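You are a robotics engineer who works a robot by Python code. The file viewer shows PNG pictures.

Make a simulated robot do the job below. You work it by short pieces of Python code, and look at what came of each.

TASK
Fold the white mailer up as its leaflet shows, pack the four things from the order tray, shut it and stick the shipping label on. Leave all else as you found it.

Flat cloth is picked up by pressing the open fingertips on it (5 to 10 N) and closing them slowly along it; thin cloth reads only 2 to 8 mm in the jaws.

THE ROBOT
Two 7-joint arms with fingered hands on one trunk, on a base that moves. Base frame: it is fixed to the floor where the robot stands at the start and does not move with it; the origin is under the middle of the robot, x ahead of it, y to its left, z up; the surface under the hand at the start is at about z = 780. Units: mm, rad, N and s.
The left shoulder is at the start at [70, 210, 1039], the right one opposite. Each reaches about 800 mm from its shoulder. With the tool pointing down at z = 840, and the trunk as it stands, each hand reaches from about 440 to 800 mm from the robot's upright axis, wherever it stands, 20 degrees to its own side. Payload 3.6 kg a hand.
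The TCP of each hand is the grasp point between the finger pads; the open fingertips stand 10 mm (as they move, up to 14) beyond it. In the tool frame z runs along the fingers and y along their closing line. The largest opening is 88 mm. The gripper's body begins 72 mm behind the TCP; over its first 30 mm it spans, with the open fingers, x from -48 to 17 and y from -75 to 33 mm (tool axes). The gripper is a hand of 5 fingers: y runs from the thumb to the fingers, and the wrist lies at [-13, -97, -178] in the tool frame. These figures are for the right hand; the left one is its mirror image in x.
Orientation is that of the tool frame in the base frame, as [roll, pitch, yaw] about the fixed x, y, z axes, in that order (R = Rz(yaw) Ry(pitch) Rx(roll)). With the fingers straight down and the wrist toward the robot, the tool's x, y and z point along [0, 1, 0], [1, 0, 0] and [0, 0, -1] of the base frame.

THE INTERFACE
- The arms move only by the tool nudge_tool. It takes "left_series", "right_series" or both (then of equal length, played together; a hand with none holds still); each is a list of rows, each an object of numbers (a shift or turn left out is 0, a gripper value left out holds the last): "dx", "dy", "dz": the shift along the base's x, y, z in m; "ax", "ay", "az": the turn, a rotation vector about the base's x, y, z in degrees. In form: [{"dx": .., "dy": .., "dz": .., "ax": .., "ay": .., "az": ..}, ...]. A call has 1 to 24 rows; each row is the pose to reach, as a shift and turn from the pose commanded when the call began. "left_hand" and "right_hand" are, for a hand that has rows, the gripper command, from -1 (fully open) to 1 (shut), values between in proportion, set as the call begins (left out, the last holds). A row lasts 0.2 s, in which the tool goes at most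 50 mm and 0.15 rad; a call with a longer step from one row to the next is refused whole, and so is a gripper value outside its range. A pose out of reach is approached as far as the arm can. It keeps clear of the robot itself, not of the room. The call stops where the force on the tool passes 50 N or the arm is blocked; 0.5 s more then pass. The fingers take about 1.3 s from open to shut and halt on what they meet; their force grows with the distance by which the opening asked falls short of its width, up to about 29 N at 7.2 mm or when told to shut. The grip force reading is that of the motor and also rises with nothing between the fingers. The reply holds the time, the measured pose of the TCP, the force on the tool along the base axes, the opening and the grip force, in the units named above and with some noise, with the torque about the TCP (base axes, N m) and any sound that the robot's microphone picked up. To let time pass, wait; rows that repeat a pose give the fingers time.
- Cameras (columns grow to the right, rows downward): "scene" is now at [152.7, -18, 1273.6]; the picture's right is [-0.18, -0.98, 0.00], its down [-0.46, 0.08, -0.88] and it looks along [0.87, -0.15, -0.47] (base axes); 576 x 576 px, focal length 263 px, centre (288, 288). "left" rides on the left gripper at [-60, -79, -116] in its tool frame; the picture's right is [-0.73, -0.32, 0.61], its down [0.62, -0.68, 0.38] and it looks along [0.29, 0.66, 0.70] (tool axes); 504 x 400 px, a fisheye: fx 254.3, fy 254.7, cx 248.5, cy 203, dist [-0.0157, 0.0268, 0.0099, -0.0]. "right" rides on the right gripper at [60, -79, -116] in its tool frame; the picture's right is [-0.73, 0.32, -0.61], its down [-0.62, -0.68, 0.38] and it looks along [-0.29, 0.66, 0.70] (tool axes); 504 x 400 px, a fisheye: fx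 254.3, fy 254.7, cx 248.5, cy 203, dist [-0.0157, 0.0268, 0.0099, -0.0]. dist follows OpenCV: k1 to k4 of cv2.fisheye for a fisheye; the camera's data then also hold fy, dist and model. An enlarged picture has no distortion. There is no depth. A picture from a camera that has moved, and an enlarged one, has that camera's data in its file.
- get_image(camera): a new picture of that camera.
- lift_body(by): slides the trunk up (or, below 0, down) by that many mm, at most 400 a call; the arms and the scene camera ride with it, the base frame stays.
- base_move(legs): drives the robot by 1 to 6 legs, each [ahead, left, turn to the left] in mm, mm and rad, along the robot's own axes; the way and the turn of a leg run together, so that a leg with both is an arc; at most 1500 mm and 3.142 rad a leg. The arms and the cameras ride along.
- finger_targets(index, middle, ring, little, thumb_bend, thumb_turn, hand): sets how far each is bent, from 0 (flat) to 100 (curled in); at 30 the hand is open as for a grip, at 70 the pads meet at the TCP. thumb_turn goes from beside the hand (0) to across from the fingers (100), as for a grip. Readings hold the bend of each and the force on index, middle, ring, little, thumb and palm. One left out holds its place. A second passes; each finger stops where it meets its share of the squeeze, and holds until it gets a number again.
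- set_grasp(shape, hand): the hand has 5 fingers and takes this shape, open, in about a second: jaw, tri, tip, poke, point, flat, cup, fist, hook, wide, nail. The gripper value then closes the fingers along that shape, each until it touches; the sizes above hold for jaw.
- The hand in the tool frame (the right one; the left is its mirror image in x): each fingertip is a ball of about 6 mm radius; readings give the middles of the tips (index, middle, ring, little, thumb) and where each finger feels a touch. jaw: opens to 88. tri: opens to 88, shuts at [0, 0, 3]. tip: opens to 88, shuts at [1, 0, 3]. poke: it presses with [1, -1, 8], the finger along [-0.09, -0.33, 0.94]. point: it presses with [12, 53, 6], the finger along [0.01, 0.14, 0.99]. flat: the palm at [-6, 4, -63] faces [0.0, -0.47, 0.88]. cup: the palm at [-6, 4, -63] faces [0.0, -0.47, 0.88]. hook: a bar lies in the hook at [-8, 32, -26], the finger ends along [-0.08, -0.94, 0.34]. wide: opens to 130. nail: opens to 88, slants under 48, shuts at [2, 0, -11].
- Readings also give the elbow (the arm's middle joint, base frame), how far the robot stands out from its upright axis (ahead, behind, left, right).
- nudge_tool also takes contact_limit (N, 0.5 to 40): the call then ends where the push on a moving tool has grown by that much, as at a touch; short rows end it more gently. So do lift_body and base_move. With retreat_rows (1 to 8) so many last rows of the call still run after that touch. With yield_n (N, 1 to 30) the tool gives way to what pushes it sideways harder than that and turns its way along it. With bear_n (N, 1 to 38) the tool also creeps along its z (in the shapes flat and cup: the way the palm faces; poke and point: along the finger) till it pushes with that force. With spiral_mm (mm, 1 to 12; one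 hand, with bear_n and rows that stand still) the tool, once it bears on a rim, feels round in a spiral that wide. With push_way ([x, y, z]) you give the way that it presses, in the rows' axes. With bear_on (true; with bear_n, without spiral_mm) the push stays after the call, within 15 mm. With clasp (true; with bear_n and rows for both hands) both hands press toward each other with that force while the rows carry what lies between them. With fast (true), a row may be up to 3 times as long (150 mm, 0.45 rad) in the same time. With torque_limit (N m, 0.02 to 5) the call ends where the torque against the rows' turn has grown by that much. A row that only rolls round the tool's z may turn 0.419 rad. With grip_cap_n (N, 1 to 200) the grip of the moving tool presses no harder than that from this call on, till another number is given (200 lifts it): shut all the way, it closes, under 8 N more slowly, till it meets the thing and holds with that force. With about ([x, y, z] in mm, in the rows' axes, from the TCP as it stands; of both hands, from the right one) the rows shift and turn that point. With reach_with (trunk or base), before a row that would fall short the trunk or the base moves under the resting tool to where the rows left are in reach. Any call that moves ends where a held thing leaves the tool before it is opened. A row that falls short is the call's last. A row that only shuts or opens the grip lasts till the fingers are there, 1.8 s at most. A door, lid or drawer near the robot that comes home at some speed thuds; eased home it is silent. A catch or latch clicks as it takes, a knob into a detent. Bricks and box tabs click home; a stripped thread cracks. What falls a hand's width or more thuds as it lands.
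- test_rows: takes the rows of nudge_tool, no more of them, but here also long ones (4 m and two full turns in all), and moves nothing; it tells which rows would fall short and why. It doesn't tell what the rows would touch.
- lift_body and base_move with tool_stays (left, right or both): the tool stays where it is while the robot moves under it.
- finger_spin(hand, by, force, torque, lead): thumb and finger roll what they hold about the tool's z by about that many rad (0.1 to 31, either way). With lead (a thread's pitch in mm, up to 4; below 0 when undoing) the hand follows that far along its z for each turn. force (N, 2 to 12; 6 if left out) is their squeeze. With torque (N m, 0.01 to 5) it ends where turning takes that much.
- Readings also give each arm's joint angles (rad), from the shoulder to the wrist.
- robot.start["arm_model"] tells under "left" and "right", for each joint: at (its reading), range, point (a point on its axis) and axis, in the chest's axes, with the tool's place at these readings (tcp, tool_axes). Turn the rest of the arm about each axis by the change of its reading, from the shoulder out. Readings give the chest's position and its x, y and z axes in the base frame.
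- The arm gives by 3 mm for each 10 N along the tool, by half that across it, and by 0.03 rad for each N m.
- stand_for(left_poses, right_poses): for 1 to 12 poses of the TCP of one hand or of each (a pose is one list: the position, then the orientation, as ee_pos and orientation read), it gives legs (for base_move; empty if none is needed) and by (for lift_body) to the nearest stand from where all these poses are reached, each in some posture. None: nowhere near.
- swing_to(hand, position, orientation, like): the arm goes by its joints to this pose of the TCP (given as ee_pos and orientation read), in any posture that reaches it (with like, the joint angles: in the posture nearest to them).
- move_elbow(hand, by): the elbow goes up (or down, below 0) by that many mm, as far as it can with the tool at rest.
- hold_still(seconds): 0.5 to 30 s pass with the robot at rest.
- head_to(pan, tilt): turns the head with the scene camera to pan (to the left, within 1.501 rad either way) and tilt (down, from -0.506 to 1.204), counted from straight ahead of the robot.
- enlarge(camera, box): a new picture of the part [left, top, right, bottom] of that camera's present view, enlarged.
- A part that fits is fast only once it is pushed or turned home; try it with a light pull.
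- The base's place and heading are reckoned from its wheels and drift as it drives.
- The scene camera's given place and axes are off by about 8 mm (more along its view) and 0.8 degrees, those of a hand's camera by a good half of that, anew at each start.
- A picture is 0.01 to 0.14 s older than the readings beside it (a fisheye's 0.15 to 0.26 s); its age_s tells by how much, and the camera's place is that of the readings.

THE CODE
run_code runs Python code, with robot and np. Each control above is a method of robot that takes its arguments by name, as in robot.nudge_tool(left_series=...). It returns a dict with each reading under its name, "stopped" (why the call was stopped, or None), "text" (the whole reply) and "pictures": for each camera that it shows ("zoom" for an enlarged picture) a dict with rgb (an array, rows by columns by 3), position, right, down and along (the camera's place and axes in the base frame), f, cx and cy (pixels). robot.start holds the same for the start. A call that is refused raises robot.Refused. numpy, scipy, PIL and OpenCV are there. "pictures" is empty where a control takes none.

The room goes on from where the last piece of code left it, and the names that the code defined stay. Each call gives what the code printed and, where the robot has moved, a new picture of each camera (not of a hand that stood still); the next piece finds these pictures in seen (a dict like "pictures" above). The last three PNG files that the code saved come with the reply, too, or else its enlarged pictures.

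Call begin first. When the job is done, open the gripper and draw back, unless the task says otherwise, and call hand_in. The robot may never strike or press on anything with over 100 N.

Request:
begin()

```text
The code runs in /workdir/runs/start0.
clock: 0.0
left_ee_pos: [568.0, 164.6, 1054.5]
left_orientation: [-3.141, 0.0, 1.57]
left_wrist_force: [0.0, 0.9, 0.3]
left_ft_torque: [0.0, 0.01, -0.04]
left_grip_width: 88.0
left_grasp_force: 0.1
left_shape: jaw
left_bend: [30.0, 30.0, 30.0, 30.0, 30.0, 97.0]
left_finger forces: [0.0, 0.0, 0.1, 0.0, 0.0, 0.0]
left_fingertips: [[-5.7, 49.2, 1.9], [9.3, 49.9, 2.9], [23.6, 49.7, -0.6], [36.8, 48.5, -15.7], [-0.4, -49.5, 0.7]]
left_joint angles: [2.082, 0.737, -1.649, 1.672, 1.452, -1.412, 0.951]
left_elbow: [285.3, 395.9, 1158.9]
right_ee_pos: [536.6, -238.6, 1049.7]
right_orientation: [-3.141, 0.001, 1.57]
right_wrist_force: [0.2, -1.1, -0.8]
right_ft_torque: [0.0, 0.02, 0.0]
right_grip_width: 87.4
right_grasp_force: 0.2
right_shape: jaw
right_bend: [30.0, 30.0, 30.0, 30.0, 30.0, 97.0]
right_finger forces: [0.0, 0.1, 0.0, 0.0, 0.1, 0.1]
right_fingertips: [[4.9, 48.8, 2.1], [-9.3, 49.9, 3.0], [-22.8, 50.0, 0.5], [-36.4, 48.1, -16.0], [0.2, -49.4, 1.6]]
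right_joint angles: [2.122, 0.972, -1.669, 1.812, -1.667, 1.412, -2.292]
right_elbow: [237.9, -447.6, 1141.0]
trunk travel left (down, up): [-575.0, 365.0]
robot x, y, heading: [0.6, -1.3, 0.003]
stands out: [632.0, 267.0, 462.0, 516.0]
chest position: [3.1, -0.1, 1039.3]
chest axes: [[1.0, 0.0, -0.0029], [0.0, 1.0, 0.0003], [0.0029, -0.0003, 1.0]]
head pan, tilt: [-0.176, 0.487]
at 0 s; pictures: scene, right, left
```

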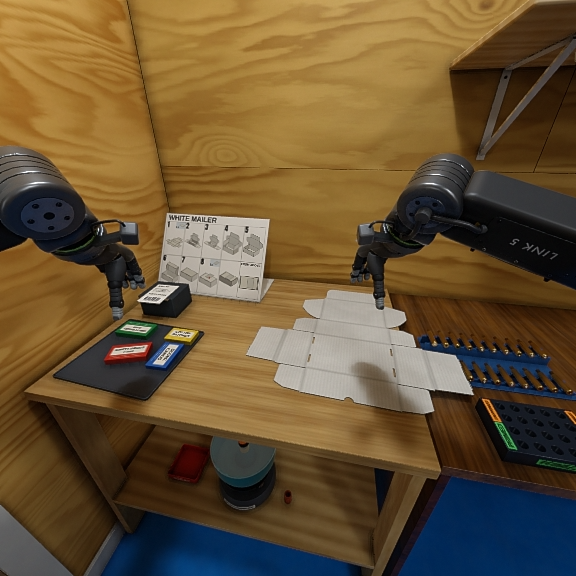

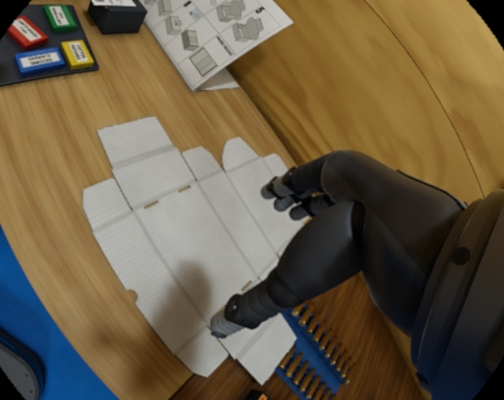

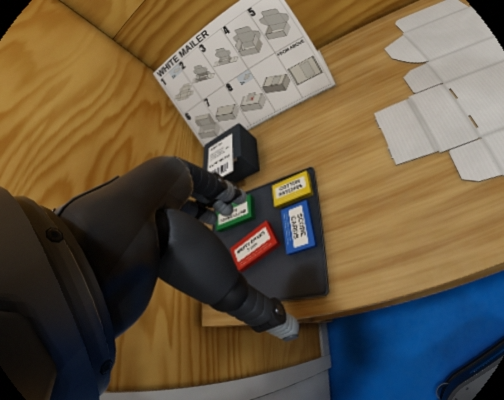

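```python
from PIL import Image
import json
print({k:v for k,v in robot.start.items() if k not in('pictures','text')})
def save(p,name,scale=1):
    im=Image.fromarray(p['rgb'] if isinstance(p,dict) else p)
    if scale!=1: im=im.resize((int(im.width*scale),int(im.height*scale)),Image.LANCZOS)
    im.save(name)
r=robot.enlarge(camera='scene',box=[155,200,275,310])
z=r['pictures']['zoom']; print(z['rgb'].shape, {k:v for k,v in z.items() if k!='rgb'})
save(z,'a.png')
r=robot.enlarge(camera='left',box=[150,0,345,150]); save(r['pictures']['zoom'],'b.png')
r=robot.enlarge(camera='scene',box=[235,240,485,440]); save(r['pictures']['zoom'],'c.png')
```

```text
{'stopped': None, 'clock': 0.0, 'left_ee_pos': [568.0, 164.6, 1054.5], 'left_orientation': [-3.141, 0.0, 1.57], 'left_wrist_force': [0.0, 0.9, 0.3], 'left_ft_torque': [0.0, 0.01, -0.04], 'left_grip_width': 88.0, 'left_grasp_force': 0.1, 'left_shape': 'jaw', 'left_bend': [30.0, 30.0, 30.0, 30.0, 30.0, 97.0], 'left_finger forces': [0.0, 0.0, 0.1, 0.0, 0.0, 0.0], 'left_fingertips': [[-5.7, 49.2, 1.9], [9.3, 49.9, 2.9], [23.6, 49.7, -0.6], [36.8, 48.5, -15.7], [-0.4, -49.5, 0.7]], 'left_joint angles': [2.082, 0.737, -1.649, 1.672, 1.452, -1.412, 0.951], 'left_elbow': [285.3, 395.9, 1158.9], 'right_ee_pos': [536.6, -238.6, 1049.7], 'right_orientation': [-3.141, 0.001, 1.57], 'right_wrist_force': [0.2, -1.1, -0.8], 'right_ft_torque': [0.0, 0.02, 0.0], 'right_grip_width': 87.4, 'right_grasp_force': 0.2, 'right_shape': 'jaw', 'right_bend': [30.0, 30.0, 30.0, 30.0, 30.0, 97.0], 'right_finger forces': [0.0, 0.1, 0.0, 0.0, 0.1, 0.1], 'right_fingertips': [[4.9, 48.8, 2.1], [-9.3, 49.9, 3.0], [-22.8, 50.0, 0.5], [-36.4, 48.1, -16.0], [0.2, -49.4, 1.6]], 'right_joint angles': [2.122, 0.972, -1.669, 1.812, -1.667, 1.412, -2.292], 'right_elbow':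 [237.9, -447.6, 1141.0], 'trunk travel left (down, up)': [-575.0, 365.0], 'robot x, y, heading': [0.6, -1.3, 0.003], 'stands out': [632.0, 267.0, 462.0, 516.0], 'chest position': [3.1, -0.1, 1039.3], 'chest axes': [[1.0, 0.0, -0.0029], [0.0, 1.0, 0.0003], [0.0029, -0.0003, 1.0]], 'head pan, tilt': [-0.176, 0.487], 'arm_model': {'left': {'at': [2.08165, 0.73583, -1.64934, 1.6722, 1.45142, -1.41267, 0.95051], 'range': [[-1.15192, 2.96706], [-0.40143, 2.56563], [-2.56563, 2.56563], [0.03491, 2.51327], [-2.86234, 2.86234], [-1.41372, 1.41372], [-3.00197, 3.00197]], 'point': [[67.0, 142.7, 0.3], [67.0, 210.6, 0.3], [126.4, 272.4, 33.8], [283.1, 395.0, 119.6], [355.2, 337.5, 151.6], [464.6, 178.4, 195.7], [497.9, 178.4, 151.9]], 'axis': [[0.0, -1.0, 0.0003], [-0.4915, 0.0003, 0.8709], [-0.6455, -0.6713, -0.3641], [0.4441, 0.058, -0.8941], [-0.5528, 0.803, -0.2225], [-0.6472, -0.582, -0.4923], [-0.6054, -0.0001, 0.7959]], 'slides': [False, False, False, False, False, False, False], 'tcp': [562.3, 165.8, 18.3], 'tool_axes': [[-0.0008, 1.0, -0.0004], [1.0, 0.0008, 0.0045], [0.0045, -0.0004, -1.0]]}, 'right': {'at': [2.12249, 0.9725, -1.66784, 1.81235, -1.66627, 1.41267, -2.29179], 'range': [[-1.15192, 2.96706], [-0.40143, 2.56563], [-2.56563, 2.56563], [0.03491, 2.51327], [-2.86234, 2.86234], [-1.41372, 1.41372], [-3.00197, 3.00197]], 'point': [[67.0, -142.1, 0.4], [67.0, -210.0, 0.4], [111.1, -286.0, 27.7], [235.7, -447.1, 101.7], [311.7, -397.4, 137.6], [433.2, -250.5, 190.9], [466.5, -250.5, 147.2]], 'axis': [[0.0, -1.0, 0.0003], [0.5266, -0.0002, -0.8501], [0.4788, -0.8262, 0.2968], [-0.456, 0.0548, 0.8883], [0.6138, 0.7421, 0.2693], [-0.598, 0.6598, -0.4551], [0.6056, 0.0, -0.7958]], 'slides': [False, False, False, False, False, False, False], 'tcp': [530.9, -237.9, 13.6],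 'tool_axes': [[-0.0004, 1.0, -0.0003], [1.0, 0.0004, 0.0047], [0.0047, -0.0003, -1.0]]}}}
(576, 576, 3) {'position': array([ 152.7,  -18. , 1273.6]), 'right': array([-1.752e-01, -9.845e-01,  2.000e-04]), 'down': array([-0.4627,  0.0821, -0.8827]), 'along': array([ 0.8691, -0.1548, -0.4699]), 'f': 1264.3, 'cx': 638.4, 'cy': 446.4, 'age_s': 0.042}
at 0 s; pictures: a.png, b.png, c.png
```

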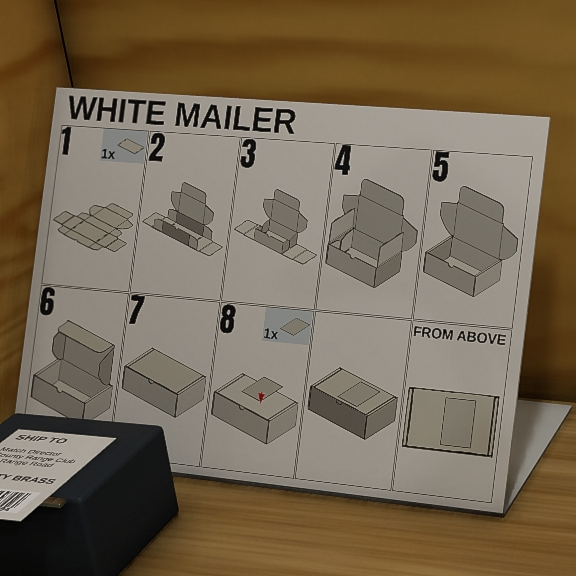

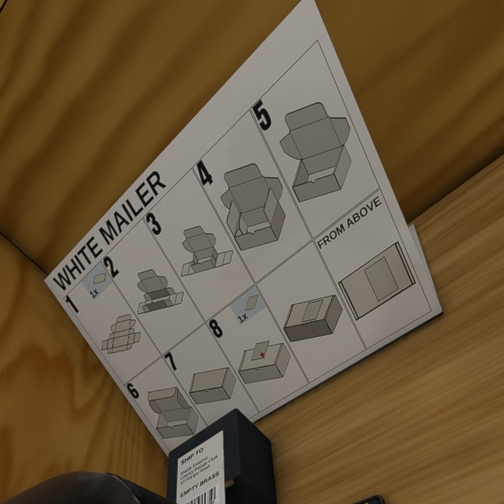

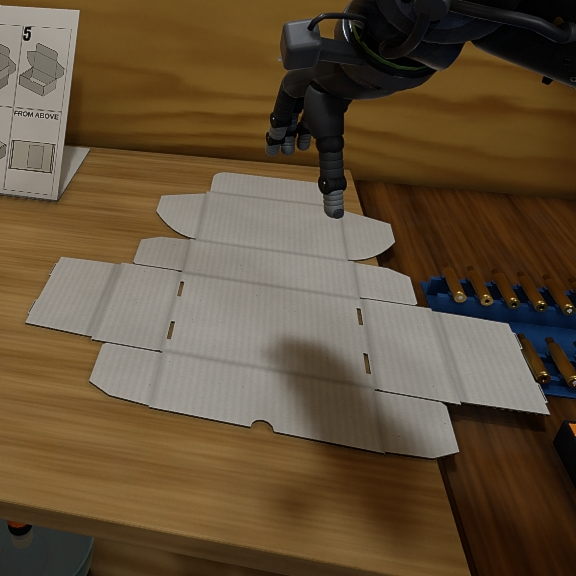

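```python
def zoom(cam,box,name=None):
    r=robot.enlarge(camera=cam,box=[int(b) for b in box]); z=r['pictures']['zoom']
    if name: save(z,name)
    return z
z=zoom('scene',[160,215,220,275],'a.png')
z=zoom('scene',[210,215,270,275],'b.png')
z=zoom('scene',[210,250,270,310],'c.png')
```

```text
at 0 s; pictures: a.png, b.png, c.png
```

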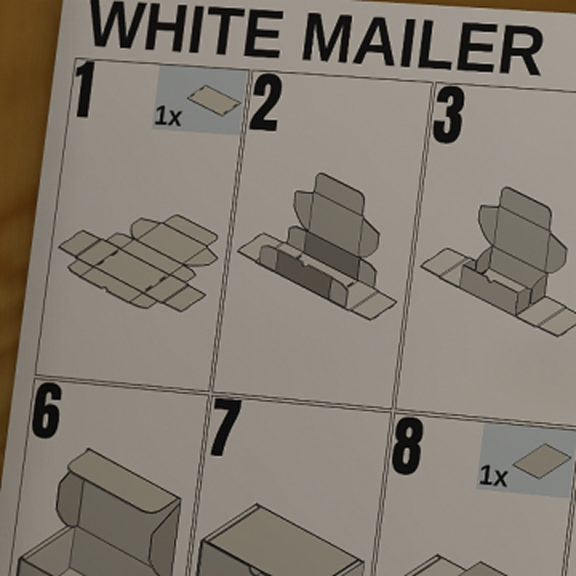

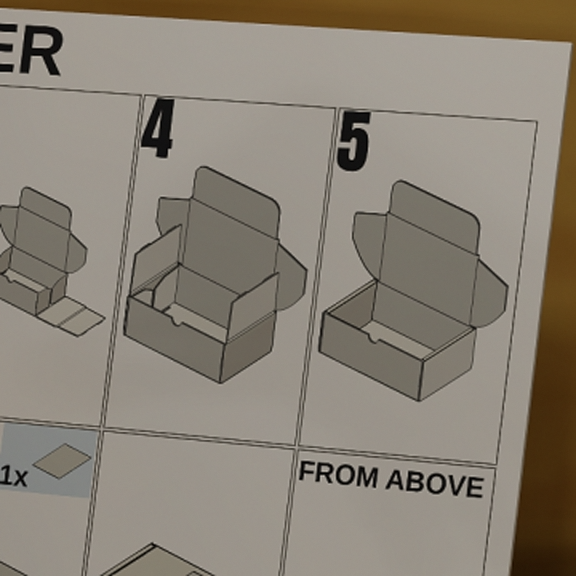

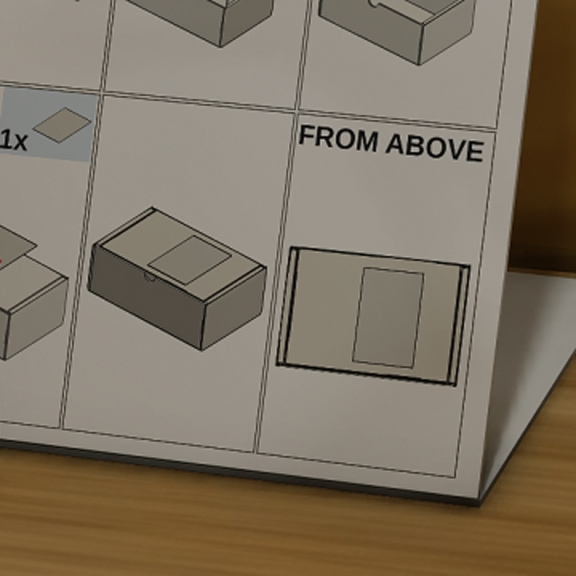

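```python
z=zoom('scene',[155,245,225,305],'a.png')
z=zoom('scene',[125,270,205,330],'b.png')
z=zoom('scene',[45,300,215,420],'c.png')
```

```text
at 0 s; pictures: a.png, b.png, c.png
```

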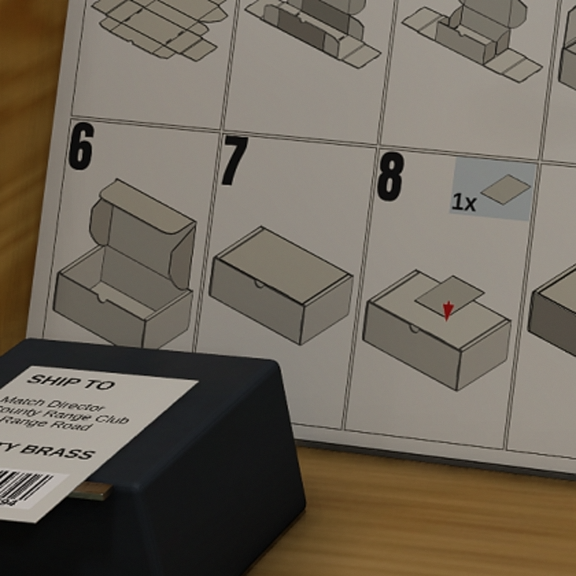

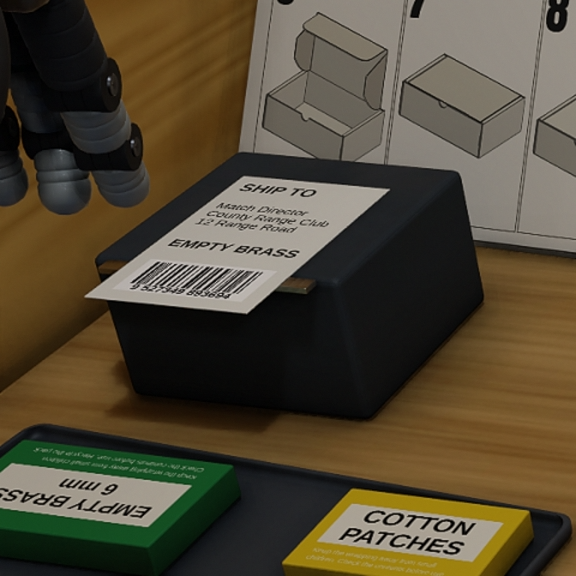

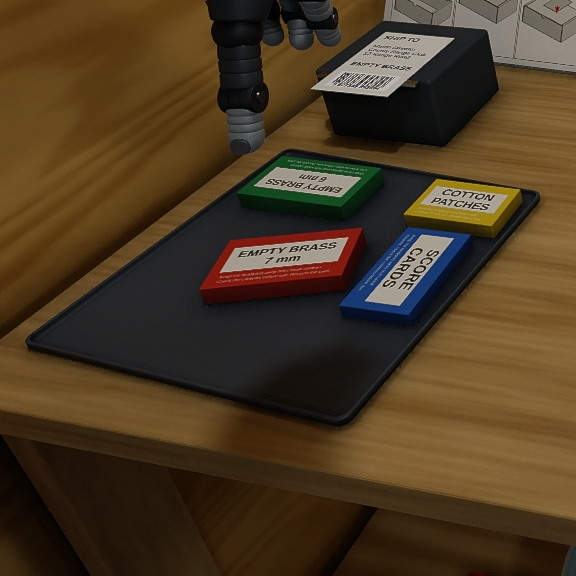

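```python
import cv2
from scipy.spatial.transform import Rotation as Rot
np.set_printoptions(precision=1,suppress=True,linewidth=160)
def cam_axes(p): return np.array([p['right'],p['down'],p['along']],float)
def is_fish(p): return p.get('model')=='fisheye' or ('dist' in p and p.get('dist') is not None and len(p['dist'])==4)
def proj(p,P):
    P=np.asarray(P,float); c=(P-np.asarray(p['position']))@cam_axes(p).T
    if is_fish(p):
        r=np.hypot(c[...,0],c[...,1])+1e-9; th=np.arctan2(r,c[...,2]); k=p['dist']
        td=th*(1+k[0]*th**2+k[1]*th**4+k[2]*th**6+k[3]*th**8)
        return np.stack([p['f']*td*c[...,0]/r+p['cx'],p.get('fy',p['f'])*td*c[...,1]/r+p['cy']],-1)
    z=np.where(c[...,2]>1e-3,c[...,2],1e-3)
    return np.stack([p['f']*c[...,0]/z+p['cx'],p.get('fy',p['f'])*c[...,1]/z+p['cy']],-1)
def ray(p,u,v):
    x=(u-p['cx'])/p['f']; y=(v-p['cy'])/p.get('fy',p['f'])
    if is_fish(p):
        td=np.hypot(x,y)+1e-12; k=p['dist']; th=td
        for _ in range(20): th=td/(1+k[0]*th**2+k[1]*th**4+k[2]*th**6+k[3]*th**8)
        c=np.array([np.sin(th)*x/td,np.sin(th)*y/td,np.cos(th)])
    else: c=np.array([x,y,1.]); c/=np.linalg.norm(c)
    return c@cam_axes(p)
def onz(p,u,v,z=780):
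    d=ray(p,u,v); o=np.asarray(p['position'],float); return o+d*(z-o[2])/d[2]
def tri(obs):
    A=np.zeros((3,3));b=np.zeros(3)
    for p,u,v in obs:
        d=ray(p,u,v);M=np.eye(3)-np.outer(d,d);A+=M;b+=M@np.asarray(p['position'],float)
    X=np.linalg.solve(A,b)
    return X,[float(np.linalg.norm(np.cross(X-np.asarray(p['position']),ray(p,u,v)))) for p,u,v in obs]
def ortho(p,xr,yr,z=780,s=1.5,name=None,grid=50):
    # image: up = +x, left = +y
    xs=np.arange(xr[1],xr[0],-1/s); ys=np.arange(yr[1],yr[0],-1/s)
    X,Y=np.meshgrid(xs,ys,indexing='ij'); uv=proj(p,np.stack([X,Y,np.full_like(X,z)],-1)).astype(np.float32)
    im=cv2.remap(p['rgb'],uv[...,0]-0.5*0,uv[...,1],cv2.INTER_CUBIC)
    im=np.ascontiguousarray(im)
    if grid:
        ov=im.copy()
        for x in range(int(np.ceil(xr[0]/grid)*grid),int(xr[1])+1,grid):
            r=int(round((xr[1]-x)*s)); cv2.line(ov,(0,r),(im.shape[1],r),(0,255,255),1); cv2.putText(im,str(x),(2,r-2),0,0.4,(255,255,0),1);cv2.putText(ov,str(x),(2,r-2),0,0.4,(255,255,0),1)
        for y in range(int(np.ceil(yr[0]/grid)*grid),int(yr[1])+1,grid):
            c=int(round((yr[1]-y)*s)); cv2.line(ov,(c,0),(c,im.shape[0]),(0,255,255),1); cv2.putText(im,str(y),(c+2,12),0,0.4,(255,255,0),1);cv2.putText(ov,str(y),(c+2,12),0,0.4,(255,255,0),1)
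        im=cv2.addWeighted(im,0.7,ov,0.3,0)
    if name: Image.fromarray(im).save(name)
    return im
S0=robot.start['pictures']
print({k:v for k,v in S0['right'].items() if k!='rgb'})
z=zoom('scene',[0,130,576,576])
ortho(S0['scene'],(300,950),(-550,550),780,1.0,'a.png')
z=zoom('scene',[235,240,485,440]); zb0=z
ortho(z,(380,850),(-480,50),781,1.8,'b.png')
ortho(S0['right'],(380,850),(-480,50),781,1.8,'c.png')
```

```text
{'position': array([ 459. , -178.7, 1166.1]), 'right': array([ 0.3, -0.7,  0.6]), 'down': array([-0.7, -0.6, -0.4]), 'along': array([ 0.7, -0.3, -0.7]), 'f': 254.3, 'cx': 248.5, 'cy': 203.0, 'fy': 254.7, 'dist': array([-0.,  0.,  0., -0.]), 'model': 'fisheye', 'age_s': 0.248}
at 0 s; pictures: a.png, b.png, c.png
```

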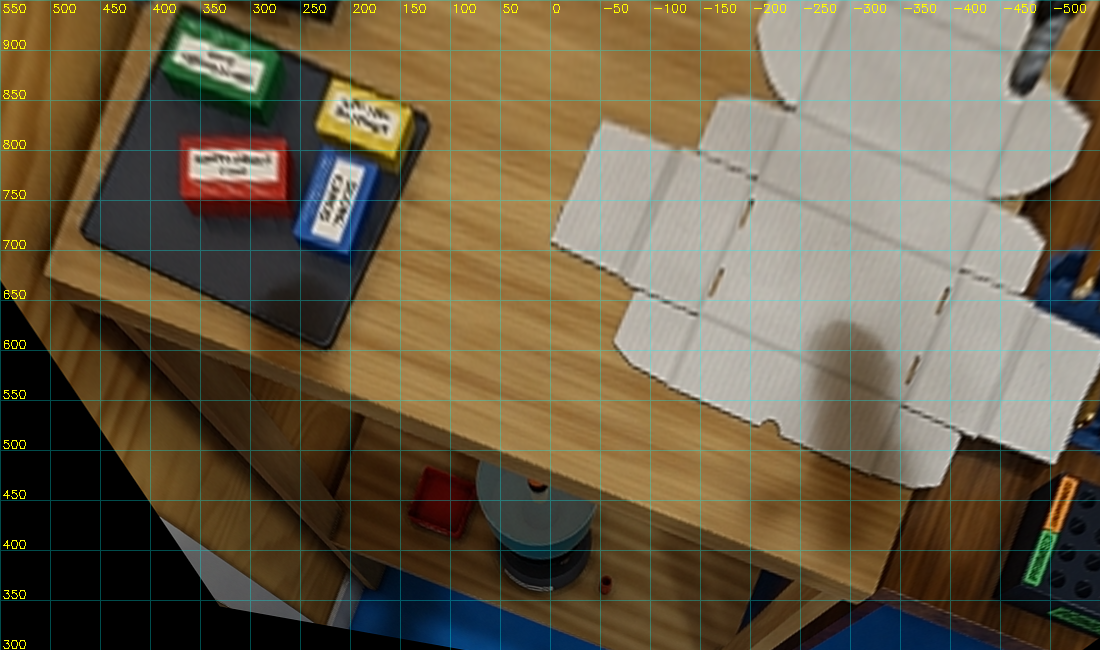

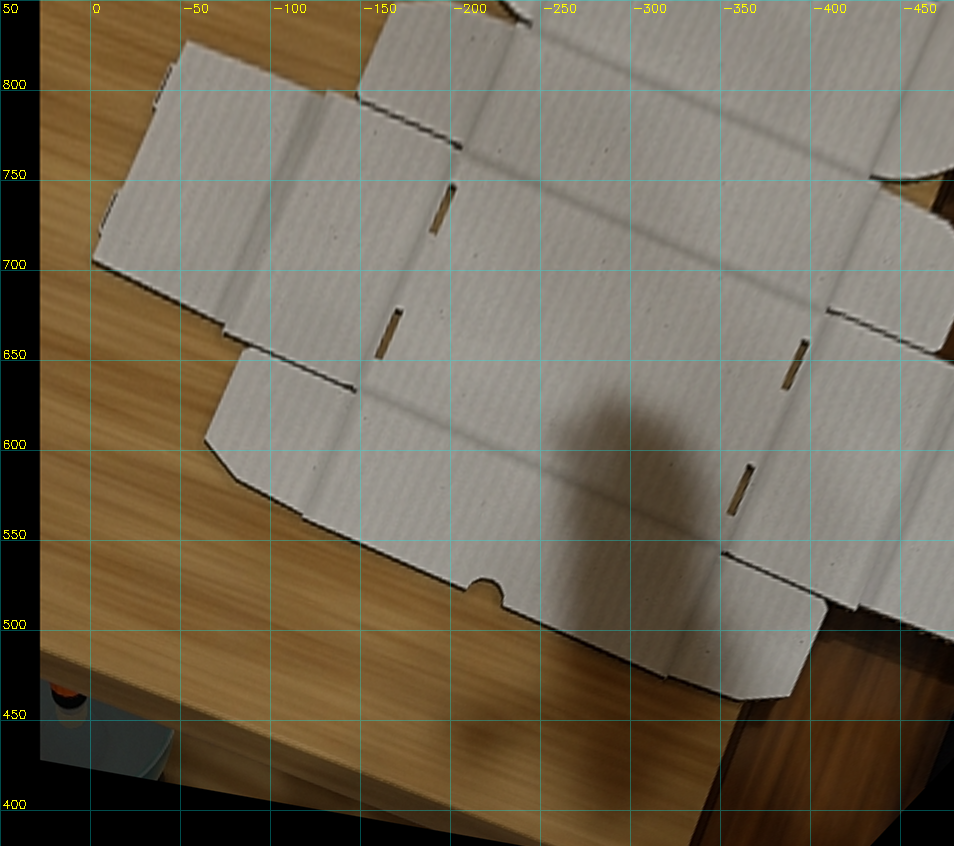

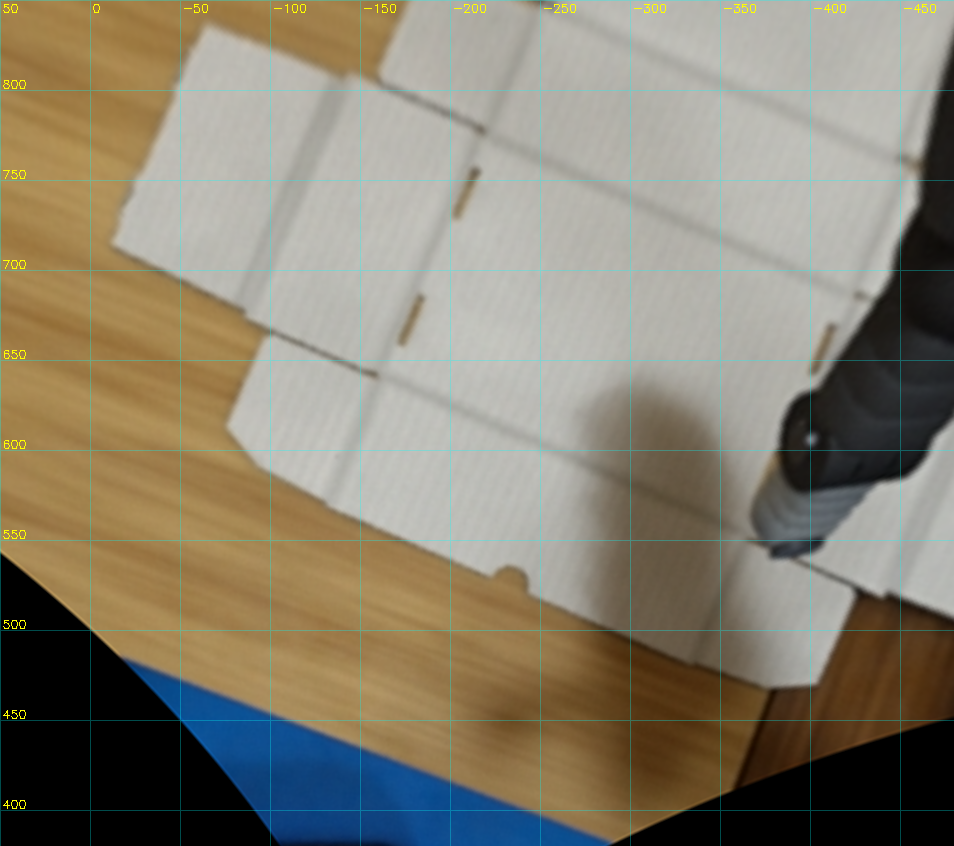

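```python
r=robot.base_move(legs=[[0,0,-0.39]])
print(r['text'])
r=robot.head_to(pan=0,tilt=0.75)
```

```text
clock: 1.4
left_ee_pos: [588.5, -53.5, 1054.5]
left_orientation: [-3.138, -0.003, 1.202]
left_wrist_force: [-0.2, 0.1, 0.3]
left_ft_torque: [0.01, 0.0, 0.0]
left_grip_width: 88.0
left_grasp_force: 0.1
left_shape: jaw
left_bend: [30.0, 30.0, 30.0, 30.0, 30.0, 97.0]
left_finger forces: [0.1, 0.1, 0.0, 0.0, 0.0, 0.1]
left_fingertips: [[-5.7, 49.2, 1.9], [9.3, 49.9, 2.9], [23.6, 49.7, -0.6], [36.8, 48.5, -15.7], [-0.4, -49.5, 0.7]]
left_joint angles: [2.082, 0.733, -1.649, 1.669, 1.452, -1.415, 0.949]
left_elbow: [408.6, 263.2, 1157.7]
right_ee_pos: [414.1, -417.3, 1050.0]
right_orientation: [-3.14, -0.006, 1.2]
right_wrist_force: [0.0, 0.3, 0.3]
right_ft_torque: [0.01, 0.0, 0.04]
right_grip_width: 87.4
right_grasp_force: 0.0
right_shape: jaw
right_bend: [30.0, 30.0, 30.0, 30.0, 30.0, 97.0]
right_finger forces: [0.0, 0.1, 0.0, 0.1, 0.0, 0.0]
right_fingertips: [[4.9, 48.8, 2.1], [-9.3, 49.9, 3.0], [-22.8, 50.0, 0.5], [-36.4, 48.1, -16.0], [0.2, -49.4, 1.6]]
right_joint angles: [2.122, 0.972, -1.667, 1.81, -1.665, 1.412, -2.293]
right_elbow: [62.0, -502.7, 1140.6]
trunk travel left (down, up): [-575.0, 365.0]
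robot x, y, heading: [-3.4, 1.5, -0.373]
stands out: [633.0, 267.0, 460.0, 517.0]
chest position: [1.8, -2.2, 1038.7]
chest axes: [[0.9323, -0.3616, -0.0028], [0.3616, 0.9323, 0.0015], [0.002, -0.0024, 1.0]]
head pan, tilt: [-0.176, 0.487]
at 3 s; pictures: scene, right, left
```

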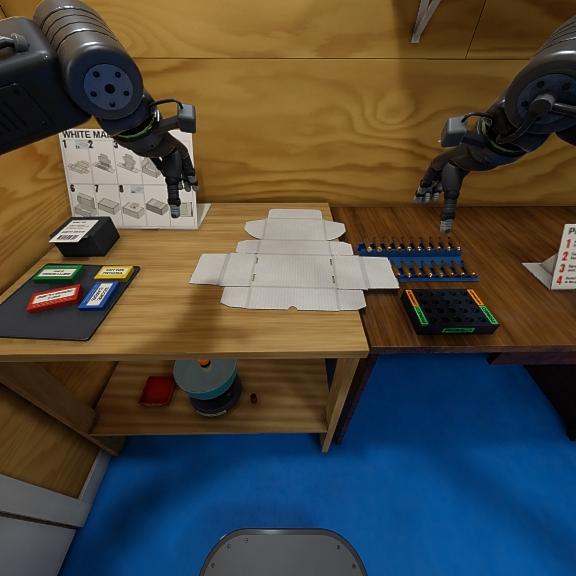

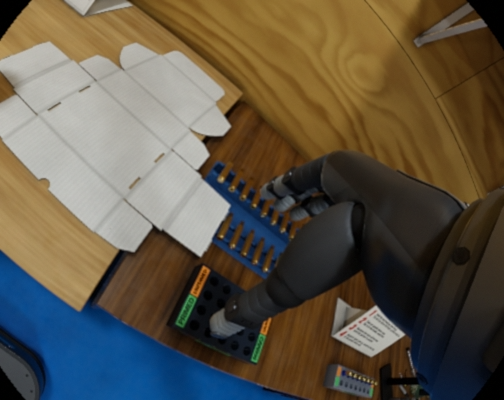

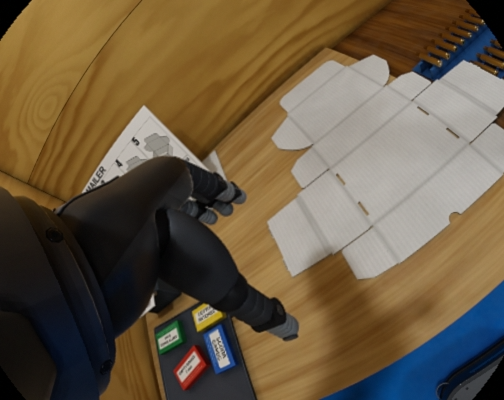

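```python
TH=-0.38
RW=Rot.from_euler('z',TH).as_matrix()   # work -> base
def W2B(p): return np.asarray(p,float)@RW.T
def B2W(p): return np.asarray(p,float)@RW
def camW(p):
    q=dict(p)
    for k in ('position','right','down','along'): q[k]=B2W(p[k])
    return q
def zoomW(cam,box,name=None): return camW(zoom(cam,box,name))
sc=camW(seen['scene']); S1={k:camW(v) for k,v in seen.items()}
ortho(sc,(350,1150),(-700,750),780,0.8,'a.png',grid=100)
z1=zoomW('scene',[185,150,405,370],'b.png')
ortho(z1,(480,1100),(-330,330),781,1.6,'c.png')
```

```text
at 3 s; pictures: a.png, b.png, c.png
```

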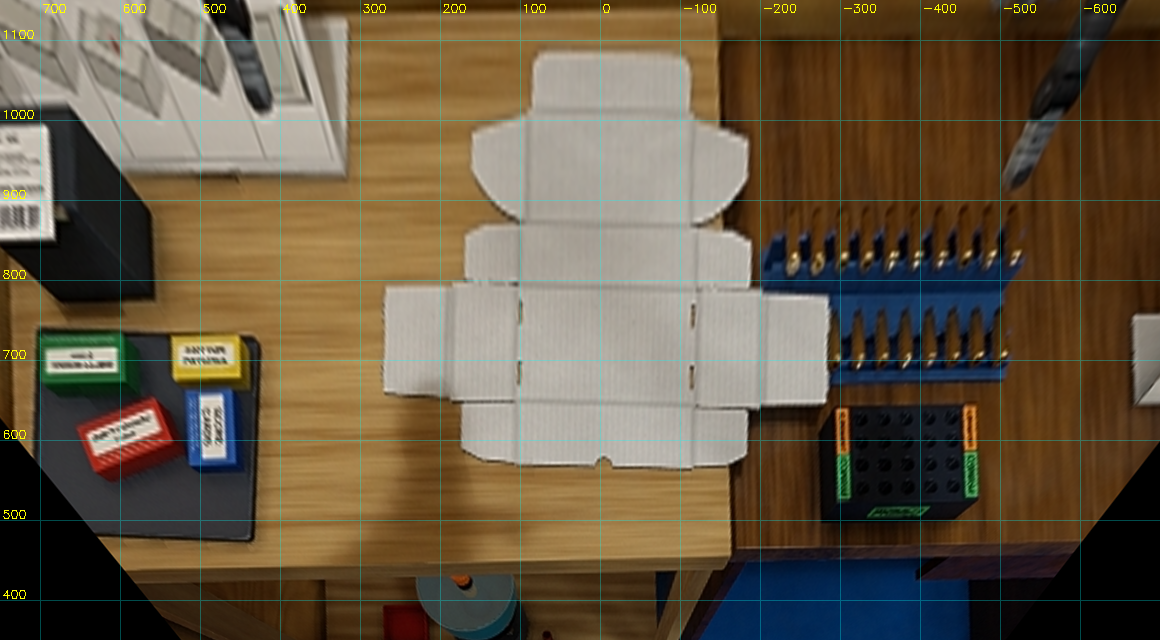

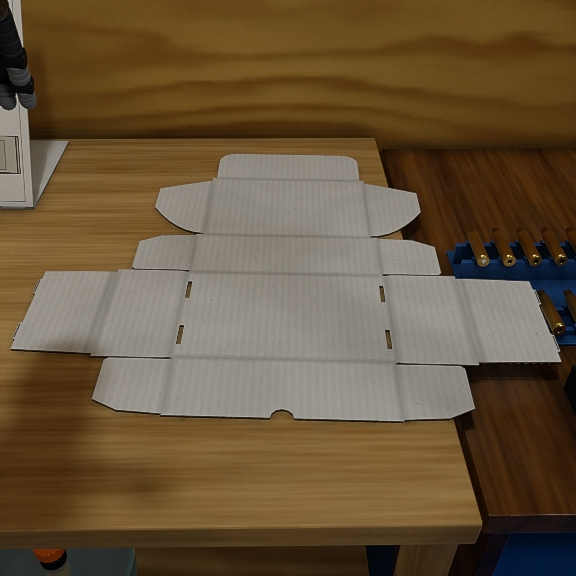

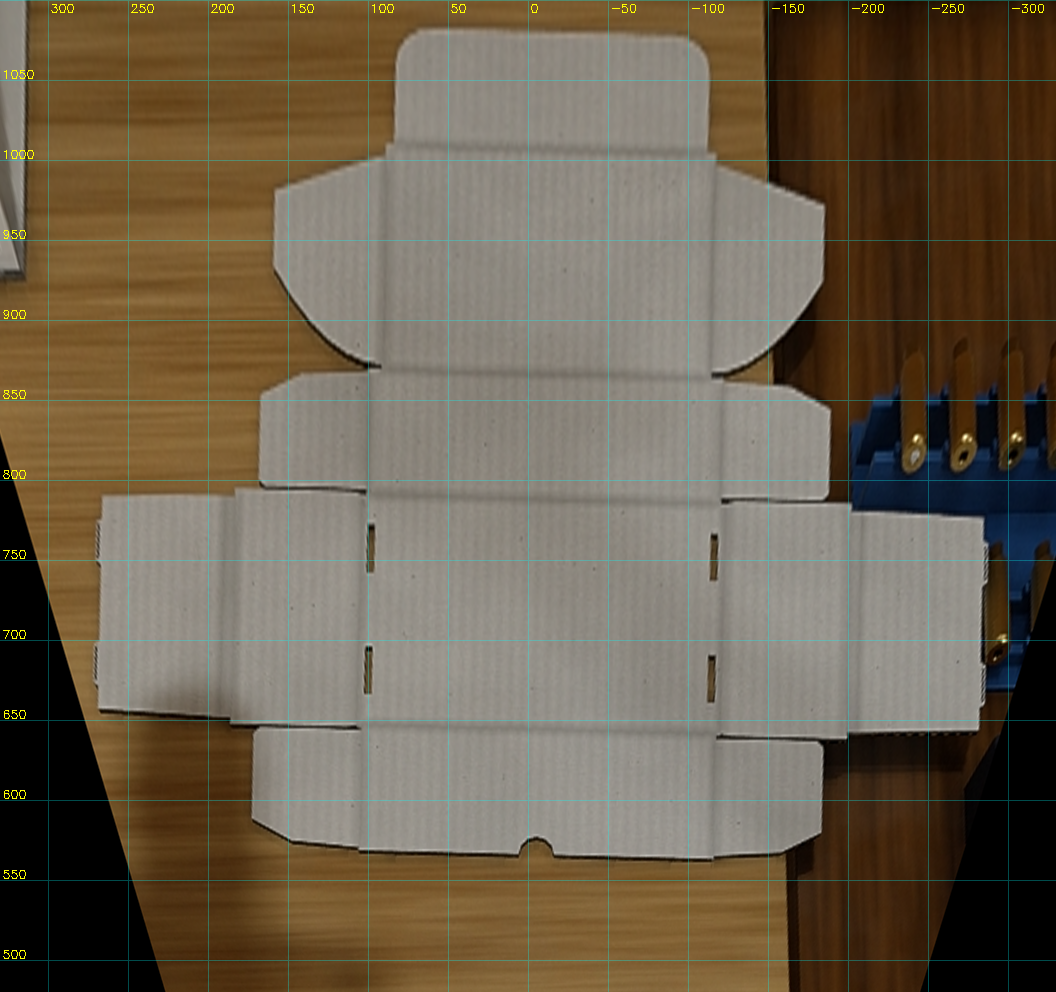

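```python
z=zoomW('scene',[185,240,265,320],'a.png')
z=zoomW('scene',[325,240,405,320],'b.png')
z=zoomW('left',[255,160,400,305],'c.png')
```

```text
at 3 s; pictures: a.png, b.png, c.png
```

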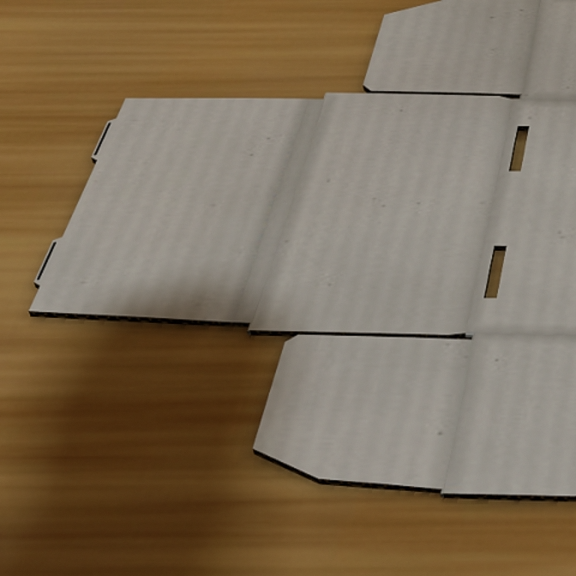

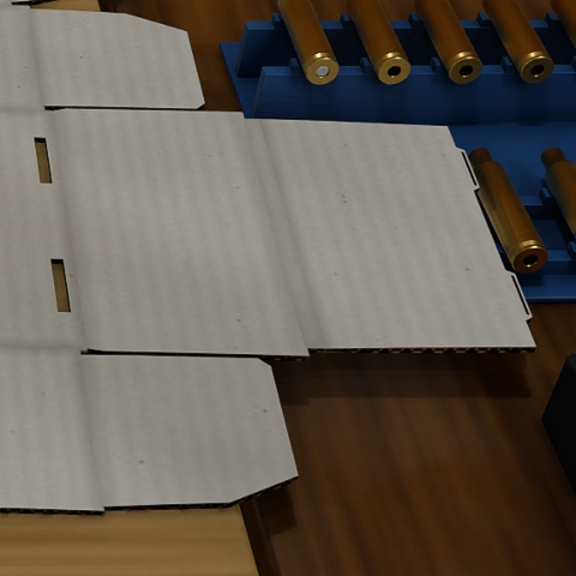

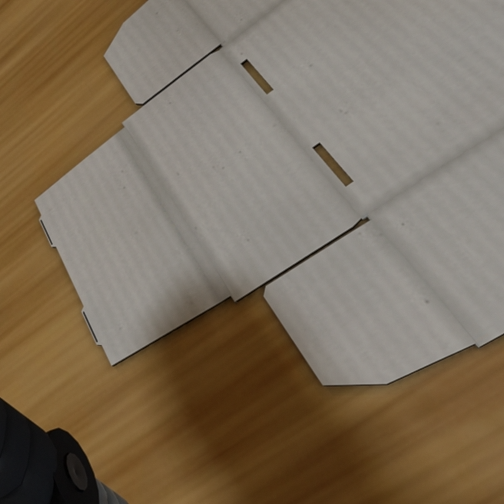

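```python
R={}
def upd(r):
    global R
    R=r; return r
def st(r=None):
    r=r or R
    s=f"t={r['clock']:.1f} stop={r['stopped']}"
    for h in('left','right'):
        s+=f"\n {h}: W{B2W(r[h+'_ee_pos'])} F{B2W(r[h+'_wrist_force'])} w={r[h+'_grip_width']} {r[h+'_shape']} ff={r[h+'_finger forces']} elb{B2W(r[h+'_elbow'])}"
    print(s)
zhi=zoomW('scene',[185,150,405,370])
upd(robot.lift_body(by=-330,tool_stays='both')); st()
upd(robot.head_to(pan=0,tilt=0.25))
p=camW(robot.get_image(camera='scene')['pictures']['scene']); print(p['position'])
c=proj(p,[[645,280,780],[645,-300,780],[1080,0,780],[560,0,780]]);print(c)
```

```text
t=5.8 stop=None
 left: W[ 566.3  169.8 1054.1] F[ 0.1 -0.4  0.2] w=88.0 jaw ff=[0.1, 0.0, 0.1, 0.0, 0.0, 0.1] elb[ 235.9  305.6 1103.6]
 right: W[ 541.  -233.8 1050.6] F[-0.3  0.2  0.4] w=87.4 jaw ff=[0.0, 0.0, 0.0, 0.0, 0.1, 0.0] elb[ 206.9 -361.1 1095. ]
[ 156.6    1.4 1121.3]
[[159.7 385.3]
 [433.5 387.1]
 [291.  314.7]
 [291.2 414.9]]
at 7 s; pictures: scene, 020_zoom.png
```

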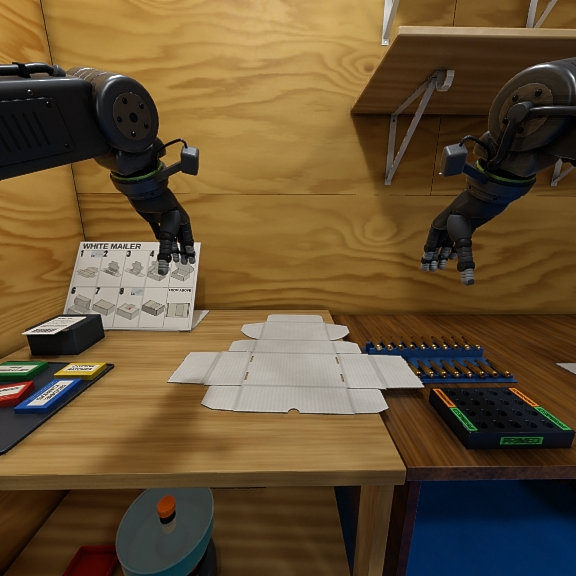

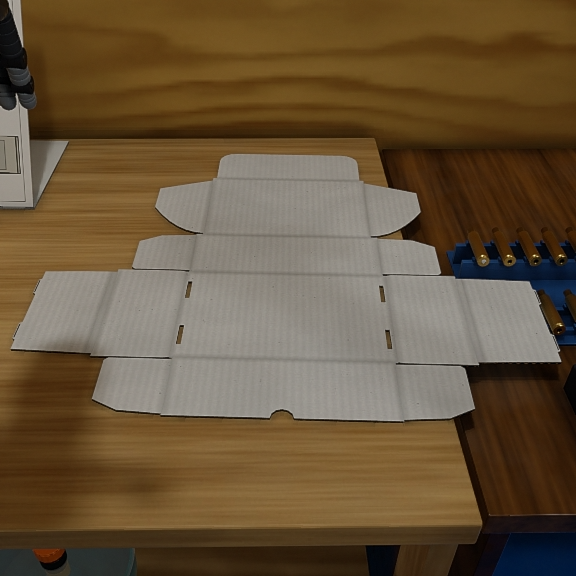

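```python
r=upd(robot.lift_body(by=-150)); st(); print(r['text'][-400:])
p=camW(robot.get_image(camera='scene')['pictures']['scene']); print(p['position'])
c=proj(p,[[645,280,780],[645,-300,780],[1080,0,780],[560,0,780]]);print(c)
zl1=zoomW('scene',[140,255,260,375],'a.png')
zl2=zoomW('scene',[330,255,450,375],'b.png')
zl3=zoomW('scene',[230,245,360,375],'c.png')
```

```text
t=9.4 stop=None
 left: W[567.5 170.9 905.5] F[-0.5  0.5  0.5] w=88.0 jaw ff=[0.1, 0.0, 0.0, 0.0, 0.1, 0.0] elb[235.4 301.5 953.5]
 right: W[ 539.2 -233.8  901.6] F[0.  1.1 0.2] w=87.4 jaw ff=[0.0, 0.0, 0.1, 0.0, 0.0, 0.0] elb[ 207.3 -360.7  942.5]
9.4, 1.6]]
right_joint angles: [2.683, 0.59, -2.173, 1.222, -1.093, 1.415, -2.665]
right_elbow: [58.7, -411.8, 942.5]
trunk travel left (down, up): [-246.0, 694.0]
robot x, y, heading: [-3.4, 1.5, -0.373]
stands out: [633.0, 267.0, 377.0, 438.0]
chest position: [2.3, -1.5, 709.8]
chest axes: [[0.9323, -0.3616, -0.0027], [0.3616, 0.9323, 0.0003], [0.0024, -0.0013, 1.0]]
head pan, tilt: [0.0, 0.251]
[156.2   1.4 968.7]
[[150.5 318. ]
 [444.2 319. ]
 [291.2 274.4]
 [291.5 337. ]]
at 9 s; pictures: scene, right, left, a.png, b.png, c.png
```

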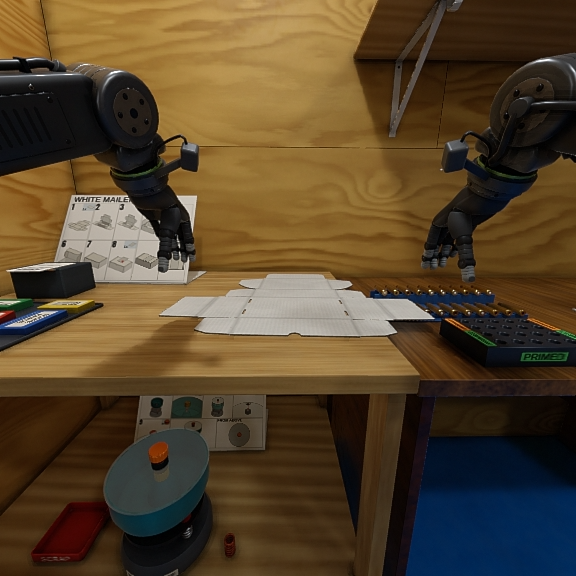

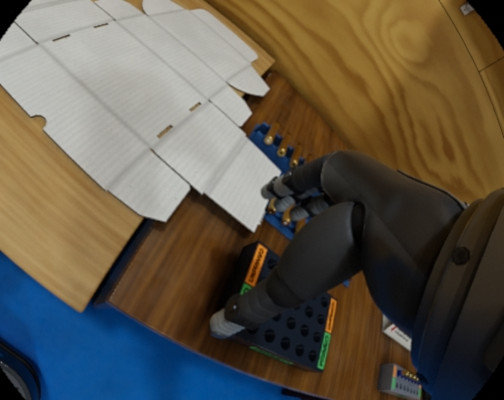

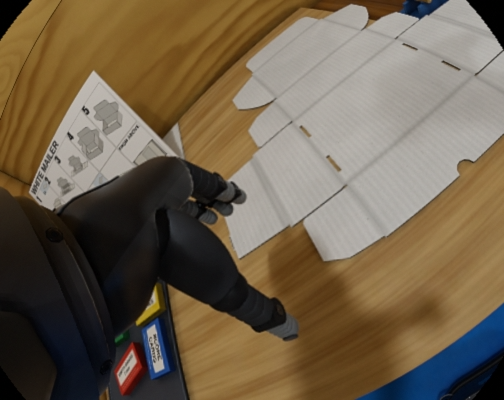

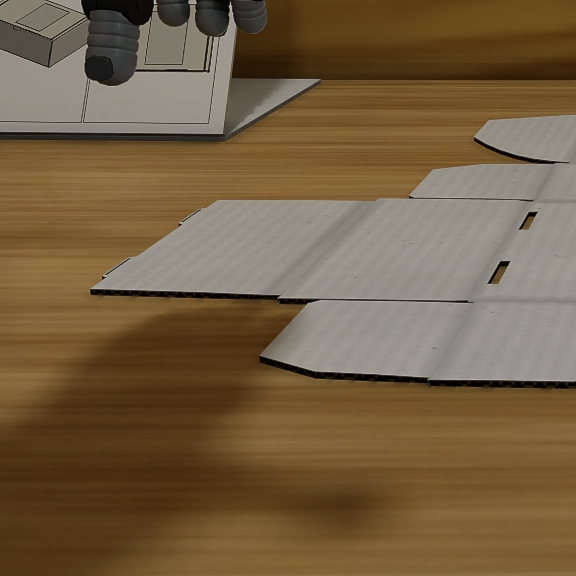

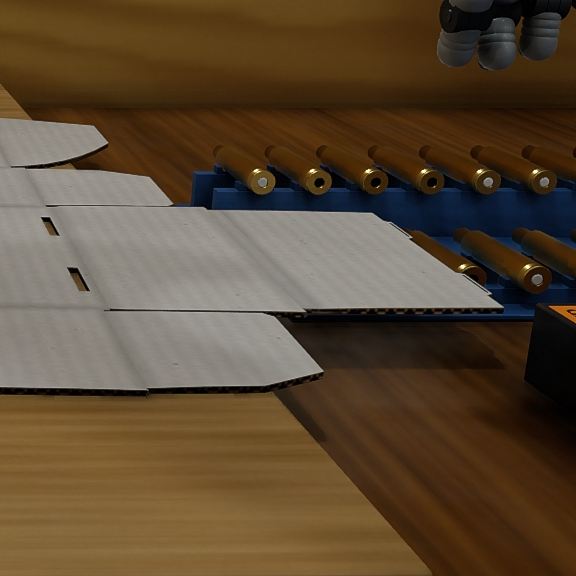

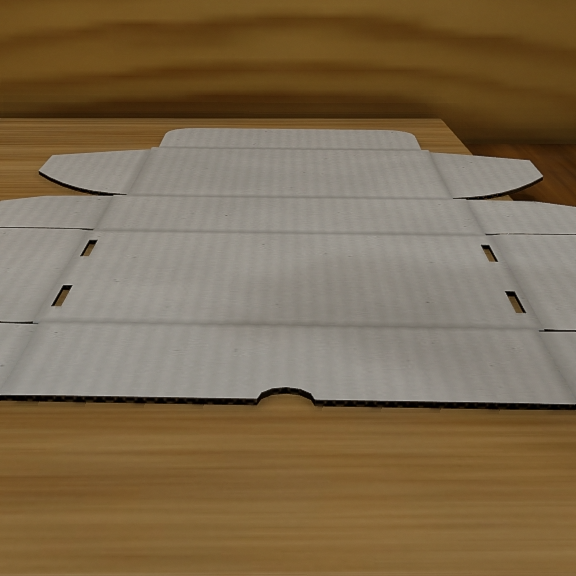

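```python
pts={'Lside front':((11,350),zl1,(90,290)),'Lside back':((46,271),zl1,(217,200)),'LF flap out':((92,399),zl1,(260,356)),'LF flap ch':((118,410),zl1,(316,372)),
'front L':((161,414),zl1,(428,380)),'front R':((404,420),zl2,(148,389)),'RF flap':((474,410),zl2,(324,372)),'Rside front':((560,361),zl2,(503,308)),
'Lslot near':((179,344),zl1,(493,283)),'Rslot near':((390,349),zl2,(84,291)),'L lidflap':((154,204),zl3,(39,170)),'R lidflap':((420,210),zl3,(543,177)),'LB flap':((132,268),zl1,(409,197)),
'tuckL':((228,155),zl3,(175,129)),'table corner back':((375,139),zl3,(441,119)),'Louter front':((91,354),zl1,(278,298))}
for k,(a,p,b) in pts.items():
    X,e=tri([(zhi,*a),(p,*b)]); print(k,X,np.array(e))
```

```text
Lside front [653.7 267.  782.1] [0.4 0.4]
Lside back [788.6 265.7 781.9] [0.8 0.8]
LF flap out [587.8 172.2 781.2] [0.2 0.1]
LF flap ch [573.7 146.2 781.4] [0.9 0.9]
front L [570.9 106.  779.6] [0.4 0.4]
front R [ 566.1 -116.5  779.4] [0.1 0.1]
RF flap [ 577.6 -182.2  781. ] [0.2 0.2]
Rside front [ 646.4 -282.1  779.1] [0.4 0.4]
Lslot near [665.   99.4 781.7] [0.5 0.5]
Rslot near [ 661.5 -114.4  780.1] [0.4 0.4]
L lidflap [942.4 161.4 779.4] [0.2 0.2]
R lidflap [ 934.4 -185.9  777.3] [0.2 0.2]
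LB flap [796.2 167.4 781.5] [0.2 0.2]
tuckL [1076.3   74.5  781.5] [2.8 2.8]
table corner back [1138.2 -146.4  777.9] [1.3 1.3]
Louter front [650.8 186.6 780. ] [0.7 0.7]
at 9 s; pictures: none, as the robot has not moved
```

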